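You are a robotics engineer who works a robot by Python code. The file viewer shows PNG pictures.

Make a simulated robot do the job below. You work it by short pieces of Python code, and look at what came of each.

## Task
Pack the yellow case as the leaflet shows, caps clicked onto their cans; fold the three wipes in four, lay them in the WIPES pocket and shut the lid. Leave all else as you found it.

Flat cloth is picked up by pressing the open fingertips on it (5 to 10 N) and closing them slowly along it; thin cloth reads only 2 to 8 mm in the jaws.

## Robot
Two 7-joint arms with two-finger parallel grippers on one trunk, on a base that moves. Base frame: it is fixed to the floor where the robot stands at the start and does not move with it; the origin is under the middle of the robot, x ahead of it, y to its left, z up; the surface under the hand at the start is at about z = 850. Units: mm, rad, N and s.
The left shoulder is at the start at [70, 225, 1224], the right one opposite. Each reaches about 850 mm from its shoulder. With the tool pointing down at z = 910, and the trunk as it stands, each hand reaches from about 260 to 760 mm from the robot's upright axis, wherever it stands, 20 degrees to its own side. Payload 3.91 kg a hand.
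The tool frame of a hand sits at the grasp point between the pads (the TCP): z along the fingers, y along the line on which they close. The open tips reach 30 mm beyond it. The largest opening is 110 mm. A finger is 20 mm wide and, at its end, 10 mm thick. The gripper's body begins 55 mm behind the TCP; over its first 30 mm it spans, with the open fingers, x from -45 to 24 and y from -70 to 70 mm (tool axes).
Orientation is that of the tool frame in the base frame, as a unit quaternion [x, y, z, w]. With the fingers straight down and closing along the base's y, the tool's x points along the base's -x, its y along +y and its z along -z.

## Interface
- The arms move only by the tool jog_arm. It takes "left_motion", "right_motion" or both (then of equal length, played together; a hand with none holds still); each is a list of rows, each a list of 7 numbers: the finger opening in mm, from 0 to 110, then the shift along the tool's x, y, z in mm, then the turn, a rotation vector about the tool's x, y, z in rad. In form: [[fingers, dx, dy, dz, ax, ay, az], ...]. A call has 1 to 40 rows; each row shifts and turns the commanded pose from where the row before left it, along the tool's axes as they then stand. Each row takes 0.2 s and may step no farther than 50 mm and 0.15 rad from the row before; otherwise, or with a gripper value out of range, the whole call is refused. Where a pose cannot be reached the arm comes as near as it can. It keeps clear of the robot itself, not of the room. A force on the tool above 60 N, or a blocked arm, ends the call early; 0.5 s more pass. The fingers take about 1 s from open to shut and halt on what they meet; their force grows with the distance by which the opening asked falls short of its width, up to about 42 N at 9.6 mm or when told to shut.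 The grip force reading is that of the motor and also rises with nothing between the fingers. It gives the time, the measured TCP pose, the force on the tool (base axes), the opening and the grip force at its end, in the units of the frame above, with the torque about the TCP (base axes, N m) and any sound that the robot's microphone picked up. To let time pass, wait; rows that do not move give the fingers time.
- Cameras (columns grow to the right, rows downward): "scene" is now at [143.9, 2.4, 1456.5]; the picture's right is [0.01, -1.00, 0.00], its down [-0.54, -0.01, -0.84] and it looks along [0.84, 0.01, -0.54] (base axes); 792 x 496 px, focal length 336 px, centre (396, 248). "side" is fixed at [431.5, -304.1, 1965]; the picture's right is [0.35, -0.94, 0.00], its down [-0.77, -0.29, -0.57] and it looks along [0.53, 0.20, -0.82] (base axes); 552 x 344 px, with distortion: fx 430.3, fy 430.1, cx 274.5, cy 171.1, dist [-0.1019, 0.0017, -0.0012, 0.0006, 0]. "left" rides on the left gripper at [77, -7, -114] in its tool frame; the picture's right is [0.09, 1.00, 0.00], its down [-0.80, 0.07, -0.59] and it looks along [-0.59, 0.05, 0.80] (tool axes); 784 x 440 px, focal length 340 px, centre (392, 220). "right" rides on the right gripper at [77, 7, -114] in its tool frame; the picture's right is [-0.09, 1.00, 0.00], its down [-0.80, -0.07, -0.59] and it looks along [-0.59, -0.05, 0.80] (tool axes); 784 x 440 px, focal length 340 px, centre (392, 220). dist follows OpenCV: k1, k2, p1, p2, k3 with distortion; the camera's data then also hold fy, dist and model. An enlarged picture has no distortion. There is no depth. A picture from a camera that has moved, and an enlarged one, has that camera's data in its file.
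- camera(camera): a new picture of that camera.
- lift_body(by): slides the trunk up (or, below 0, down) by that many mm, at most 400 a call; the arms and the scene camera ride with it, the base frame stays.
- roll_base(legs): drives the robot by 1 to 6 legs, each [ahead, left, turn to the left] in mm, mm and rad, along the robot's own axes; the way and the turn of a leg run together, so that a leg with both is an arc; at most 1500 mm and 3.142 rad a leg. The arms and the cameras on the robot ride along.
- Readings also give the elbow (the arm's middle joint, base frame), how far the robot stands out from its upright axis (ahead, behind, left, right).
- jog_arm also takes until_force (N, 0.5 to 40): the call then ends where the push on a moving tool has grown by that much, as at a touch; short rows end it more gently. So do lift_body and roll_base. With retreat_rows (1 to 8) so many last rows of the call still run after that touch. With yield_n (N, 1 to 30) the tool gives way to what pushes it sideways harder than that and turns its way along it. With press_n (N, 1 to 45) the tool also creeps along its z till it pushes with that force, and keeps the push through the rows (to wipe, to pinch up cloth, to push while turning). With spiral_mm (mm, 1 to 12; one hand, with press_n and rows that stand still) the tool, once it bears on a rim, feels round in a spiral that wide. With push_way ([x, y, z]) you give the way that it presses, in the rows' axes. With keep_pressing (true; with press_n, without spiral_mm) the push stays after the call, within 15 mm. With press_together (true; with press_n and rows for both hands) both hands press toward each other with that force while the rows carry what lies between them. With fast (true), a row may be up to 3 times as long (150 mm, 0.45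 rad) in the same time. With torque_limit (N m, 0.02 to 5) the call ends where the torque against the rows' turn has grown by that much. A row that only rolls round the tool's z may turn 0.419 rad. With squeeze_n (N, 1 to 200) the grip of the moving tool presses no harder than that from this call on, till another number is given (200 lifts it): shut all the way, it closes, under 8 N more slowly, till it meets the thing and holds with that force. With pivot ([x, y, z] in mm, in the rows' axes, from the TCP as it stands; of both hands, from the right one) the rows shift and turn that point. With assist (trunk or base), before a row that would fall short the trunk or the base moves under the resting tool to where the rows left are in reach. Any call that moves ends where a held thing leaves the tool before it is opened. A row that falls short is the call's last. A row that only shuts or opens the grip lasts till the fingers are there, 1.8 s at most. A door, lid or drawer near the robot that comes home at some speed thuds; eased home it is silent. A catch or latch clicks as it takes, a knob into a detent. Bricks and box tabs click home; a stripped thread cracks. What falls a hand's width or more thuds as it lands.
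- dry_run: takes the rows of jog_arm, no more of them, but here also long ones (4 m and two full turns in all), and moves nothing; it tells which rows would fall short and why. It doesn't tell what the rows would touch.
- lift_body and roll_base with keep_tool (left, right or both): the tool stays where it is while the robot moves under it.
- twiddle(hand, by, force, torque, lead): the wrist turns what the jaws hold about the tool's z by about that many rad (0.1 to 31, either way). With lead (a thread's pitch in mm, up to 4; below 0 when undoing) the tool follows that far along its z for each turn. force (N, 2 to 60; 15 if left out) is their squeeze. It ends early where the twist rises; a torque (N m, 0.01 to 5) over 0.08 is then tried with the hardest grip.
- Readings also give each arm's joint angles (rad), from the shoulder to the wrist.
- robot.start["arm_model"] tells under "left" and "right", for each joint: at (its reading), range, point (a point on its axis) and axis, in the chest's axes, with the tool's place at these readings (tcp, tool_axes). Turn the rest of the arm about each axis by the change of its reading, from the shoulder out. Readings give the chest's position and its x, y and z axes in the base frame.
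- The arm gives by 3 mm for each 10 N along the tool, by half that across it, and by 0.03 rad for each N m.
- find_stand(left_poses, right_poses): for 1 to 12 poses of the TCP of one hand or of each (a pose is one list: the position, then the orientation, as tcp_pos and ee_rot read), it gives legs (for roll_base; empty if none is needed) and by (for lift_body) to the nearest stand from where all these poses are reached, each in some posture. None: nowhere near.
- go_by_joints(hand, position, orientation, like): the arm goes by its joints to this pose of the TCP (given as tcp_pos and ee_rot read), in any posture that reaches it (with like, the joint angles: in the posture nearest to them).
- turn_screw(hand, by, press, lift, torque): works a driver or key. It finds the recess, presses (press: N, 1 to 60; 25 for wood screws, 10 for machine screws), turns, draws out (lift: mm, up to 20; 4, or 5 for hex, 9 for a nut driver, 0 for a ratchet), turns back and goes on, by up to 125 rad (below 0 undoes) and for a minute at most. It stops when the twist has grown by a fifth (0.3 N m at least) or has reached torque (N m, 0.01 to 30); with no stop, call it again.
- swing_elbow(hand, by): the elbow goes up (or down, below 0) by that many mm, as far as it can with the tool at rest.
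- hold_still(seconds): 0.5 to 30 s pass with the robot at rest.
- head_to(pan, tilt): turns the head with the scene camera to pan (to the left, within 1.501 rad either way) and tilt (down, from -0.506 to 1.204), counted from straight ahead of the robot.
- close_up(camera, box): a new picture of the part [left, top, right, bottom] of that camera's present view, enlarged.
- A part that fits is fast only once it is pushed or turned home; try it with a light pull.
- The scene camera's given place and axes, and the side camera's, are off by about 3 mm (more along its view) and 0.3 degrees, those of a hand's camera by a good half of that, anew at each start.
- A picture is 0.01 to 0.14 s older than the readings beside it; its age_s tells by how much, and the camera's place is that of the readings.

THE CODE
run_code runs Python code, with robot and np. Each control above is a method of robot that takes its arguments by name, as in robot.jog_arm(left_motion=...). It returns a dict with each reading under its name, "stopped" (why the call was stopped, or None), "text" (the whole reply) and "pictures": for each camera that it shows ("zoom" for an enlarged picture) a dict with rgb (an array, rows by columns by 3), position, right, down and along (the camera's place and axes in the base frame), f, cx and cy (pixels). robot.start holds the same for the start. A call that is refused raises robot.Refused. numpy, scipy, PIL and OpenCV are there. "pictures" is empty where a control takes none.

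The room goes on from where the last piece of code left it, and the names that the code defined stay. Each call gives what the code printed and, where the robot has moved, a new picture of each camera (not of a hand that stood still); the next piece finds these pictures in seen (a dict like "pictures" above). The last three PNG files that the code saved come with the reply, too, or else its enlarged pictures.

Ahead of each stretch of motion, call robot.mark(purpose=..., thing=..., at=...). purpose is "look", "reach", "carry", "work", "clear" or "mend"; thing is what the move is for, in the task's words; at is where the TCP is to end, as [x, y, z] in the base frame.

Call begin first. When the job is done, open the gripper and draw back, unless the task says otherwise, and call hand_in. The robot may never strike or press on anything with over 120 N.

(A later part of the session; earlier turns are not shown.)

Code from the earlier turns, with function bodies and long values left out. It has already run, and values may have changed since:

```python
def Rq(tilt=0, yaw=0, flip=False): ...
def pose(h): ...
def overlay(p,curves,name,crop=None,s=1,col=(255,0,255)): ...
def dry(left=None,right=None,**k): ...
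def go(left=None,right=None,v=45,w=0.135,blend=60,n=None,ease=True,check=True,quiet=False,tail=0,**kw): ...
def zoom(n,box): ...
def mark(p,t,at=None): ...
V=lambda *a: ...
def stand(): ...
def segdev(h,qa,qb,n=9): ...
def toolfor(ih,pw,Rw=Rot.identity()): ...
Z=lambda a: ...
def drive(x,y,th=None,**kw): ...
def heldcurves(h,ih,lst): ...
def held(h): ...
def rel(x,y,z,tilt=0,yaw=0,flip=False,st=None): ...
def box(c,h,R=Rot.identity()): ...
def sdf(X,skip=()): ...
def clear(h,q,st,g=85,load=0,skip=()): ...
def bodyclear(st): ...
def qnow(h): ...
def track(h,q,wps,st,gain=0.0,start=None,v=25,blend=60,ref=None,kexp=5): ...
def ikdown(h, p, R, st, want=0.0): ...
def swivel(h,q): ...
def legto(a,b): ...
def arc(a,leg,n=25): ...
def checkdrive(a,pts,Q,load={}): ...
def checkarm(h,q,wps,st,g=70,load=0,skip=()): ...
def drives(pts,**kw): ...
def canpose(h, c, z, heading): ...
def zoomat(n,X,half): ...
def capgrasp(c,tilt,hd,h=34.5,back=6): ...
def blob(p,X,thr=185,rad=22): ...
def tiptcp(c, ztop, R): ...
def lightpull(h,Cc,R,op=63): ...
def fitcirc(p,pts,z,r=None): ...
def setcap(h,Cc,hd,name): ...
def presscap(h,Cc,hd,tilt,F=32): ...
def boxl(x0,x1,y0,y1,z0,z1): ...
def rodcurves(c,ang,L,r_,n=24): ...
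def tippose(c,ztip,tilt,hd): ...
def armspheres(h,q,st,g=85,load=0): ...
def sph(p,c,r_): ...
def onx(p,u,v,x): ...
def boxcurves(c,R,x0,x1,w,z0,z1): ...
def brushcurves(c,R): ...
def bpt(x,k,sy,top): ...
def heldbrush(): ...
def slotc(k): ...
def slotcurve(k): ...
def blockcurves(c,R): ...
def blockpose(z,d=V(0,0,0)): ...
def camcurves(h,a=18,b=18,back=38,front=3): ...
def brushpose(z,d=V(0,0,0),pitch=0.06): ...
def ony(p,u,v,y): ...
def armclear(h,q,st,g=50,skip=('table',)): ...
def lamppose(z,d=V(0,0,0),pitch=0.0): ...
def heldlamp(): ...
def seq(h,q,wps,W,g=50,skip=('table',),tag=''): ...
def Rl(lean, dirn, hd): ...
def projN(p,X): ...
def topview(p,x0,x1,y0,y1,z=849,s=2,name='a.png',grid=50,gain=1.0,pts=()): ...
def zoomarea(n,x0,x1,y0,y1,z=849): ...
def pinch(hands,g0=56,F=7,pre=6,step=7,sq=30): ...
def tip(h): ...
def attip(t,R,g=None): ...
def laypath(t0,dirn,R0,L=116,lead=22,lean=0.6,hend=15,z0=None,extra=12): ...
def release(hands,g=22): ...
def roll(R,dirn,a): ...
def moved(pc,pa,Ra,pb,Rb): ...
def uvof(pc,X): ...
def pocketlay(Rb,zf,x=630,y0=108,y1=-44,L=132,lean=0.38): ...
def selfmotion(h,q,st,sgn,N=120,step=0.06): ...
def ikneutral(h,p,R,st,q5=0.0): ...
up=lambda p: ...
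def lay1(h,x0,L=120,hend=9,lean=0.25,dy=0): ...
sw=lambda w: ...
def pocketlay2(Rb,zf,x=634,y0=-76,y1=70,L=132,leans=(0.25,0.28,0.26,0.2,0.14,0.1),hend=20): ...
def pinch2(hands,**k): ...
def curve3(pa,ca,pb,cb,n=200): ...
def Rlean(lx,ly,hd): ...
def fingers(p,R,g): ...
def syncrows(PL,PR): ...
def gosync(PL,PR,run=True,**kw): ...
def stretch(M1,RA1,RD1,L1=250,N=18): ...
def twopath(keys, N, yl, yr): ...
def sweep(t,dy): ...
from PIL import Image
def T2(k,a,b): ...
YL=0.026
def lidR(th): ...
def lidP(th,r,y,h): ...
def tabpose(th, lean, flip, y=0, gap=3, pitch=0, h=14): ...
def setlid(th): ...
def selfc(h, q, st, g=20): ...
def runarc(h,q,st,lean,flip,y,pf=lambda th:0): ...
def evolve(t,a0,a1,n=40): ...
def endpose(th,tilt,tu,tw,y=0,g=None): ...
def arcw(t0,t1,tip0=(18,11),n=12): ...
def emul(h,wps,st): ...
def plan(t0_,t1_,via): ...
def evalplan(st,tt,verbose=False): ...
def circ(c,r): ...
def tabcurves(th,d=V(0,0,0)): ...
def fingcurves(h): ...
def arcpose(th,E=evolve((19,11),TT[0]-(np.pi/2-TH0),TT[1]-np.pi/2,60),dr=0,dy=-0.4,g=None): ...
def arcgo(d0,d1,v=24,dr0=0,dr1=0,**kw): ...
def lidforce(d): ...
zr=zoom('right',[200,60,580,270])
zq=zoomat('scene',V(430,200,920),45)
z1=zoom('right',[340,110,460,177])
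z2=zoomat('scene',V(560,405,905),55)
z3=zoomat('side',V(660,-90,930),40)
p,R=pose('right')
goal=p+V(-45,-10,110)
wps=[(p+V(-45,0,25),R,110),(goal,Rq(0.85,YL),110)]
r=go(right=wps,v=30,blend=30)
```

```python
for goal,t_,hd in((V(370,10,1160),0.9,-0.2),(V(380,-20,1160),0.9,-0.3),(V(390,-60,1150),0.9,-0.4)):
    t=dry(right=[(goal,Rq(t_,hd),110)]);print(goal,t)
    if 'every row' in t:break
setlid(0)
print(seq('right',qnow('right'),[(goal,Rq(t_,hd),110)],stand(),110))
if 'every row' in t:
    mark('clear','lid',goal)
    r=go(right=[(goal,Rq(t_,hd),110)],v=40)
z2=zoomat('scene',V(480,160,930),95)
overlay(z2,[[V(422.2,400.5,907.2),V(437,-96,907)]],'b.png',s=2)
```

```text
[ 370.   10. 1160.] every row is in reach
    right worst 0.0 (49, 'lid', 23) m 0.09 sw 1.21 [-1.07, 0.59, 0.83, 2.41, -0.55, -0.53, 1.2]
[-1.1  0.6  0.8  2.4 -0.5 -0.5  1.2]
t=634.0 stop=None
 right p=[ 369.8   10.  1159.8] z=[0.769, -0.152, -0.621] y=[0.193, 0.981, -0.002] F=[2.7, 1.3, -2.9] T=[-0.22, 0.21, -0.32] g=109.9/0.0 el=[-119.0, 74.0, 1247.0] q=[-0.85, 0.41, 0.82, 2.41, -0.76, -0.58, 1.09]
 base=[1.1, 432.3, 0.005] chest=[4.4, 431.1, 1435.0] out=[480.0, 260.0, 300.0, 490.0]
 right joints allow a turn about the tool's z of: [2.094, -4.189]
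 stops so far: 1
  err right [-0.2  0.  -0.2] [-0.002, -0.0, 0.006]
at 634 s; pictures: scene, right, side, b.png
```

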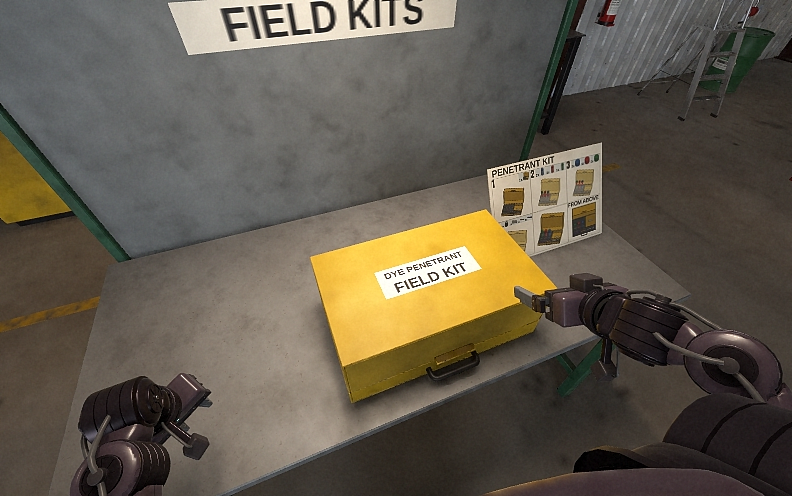

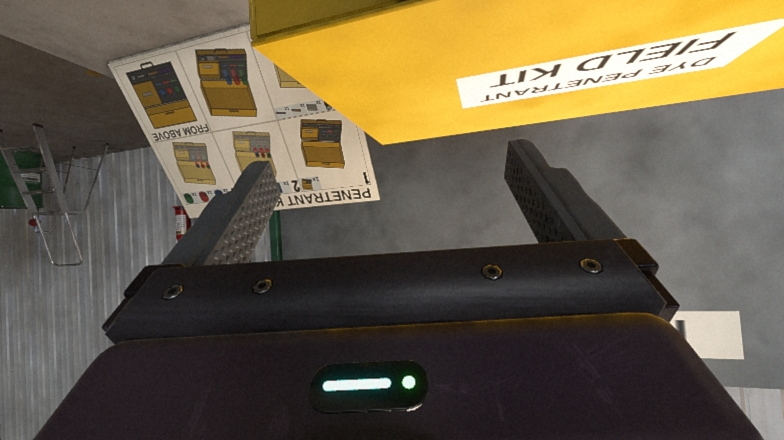

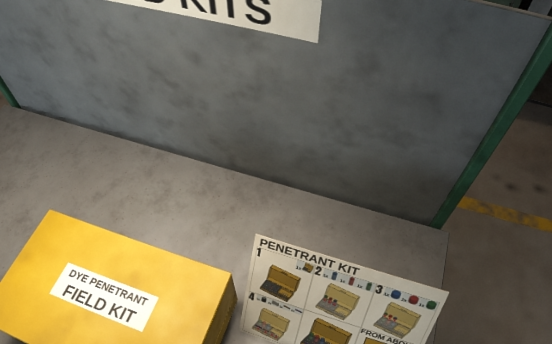

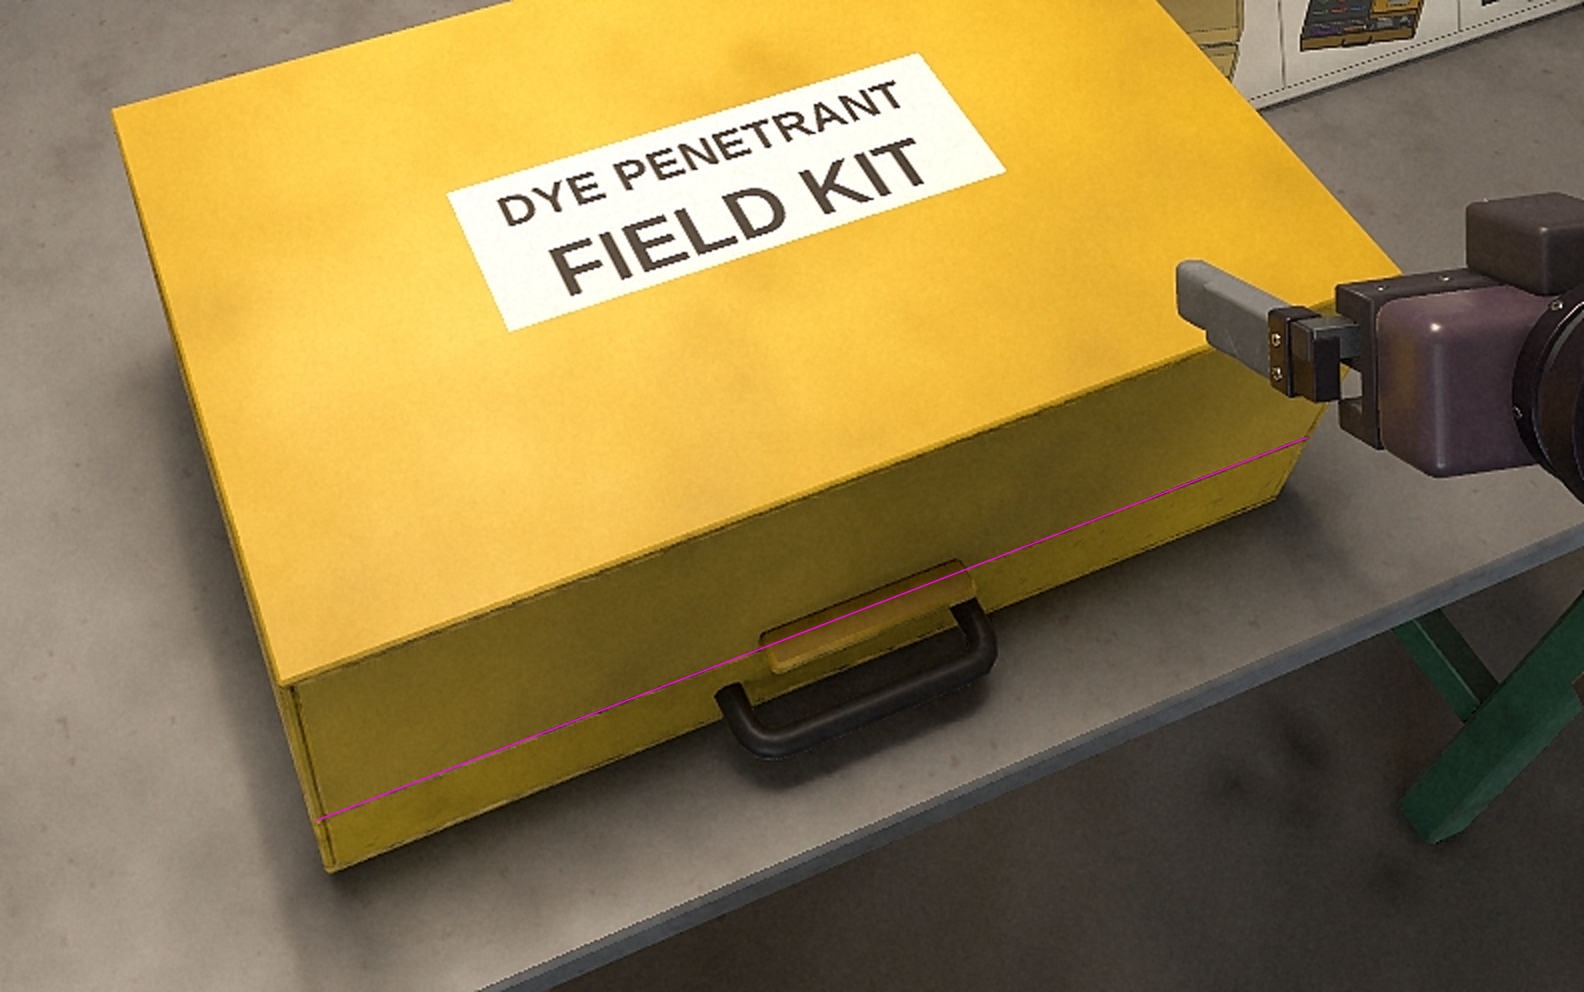

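Request:
hand_in()

```text
Handed in.
```

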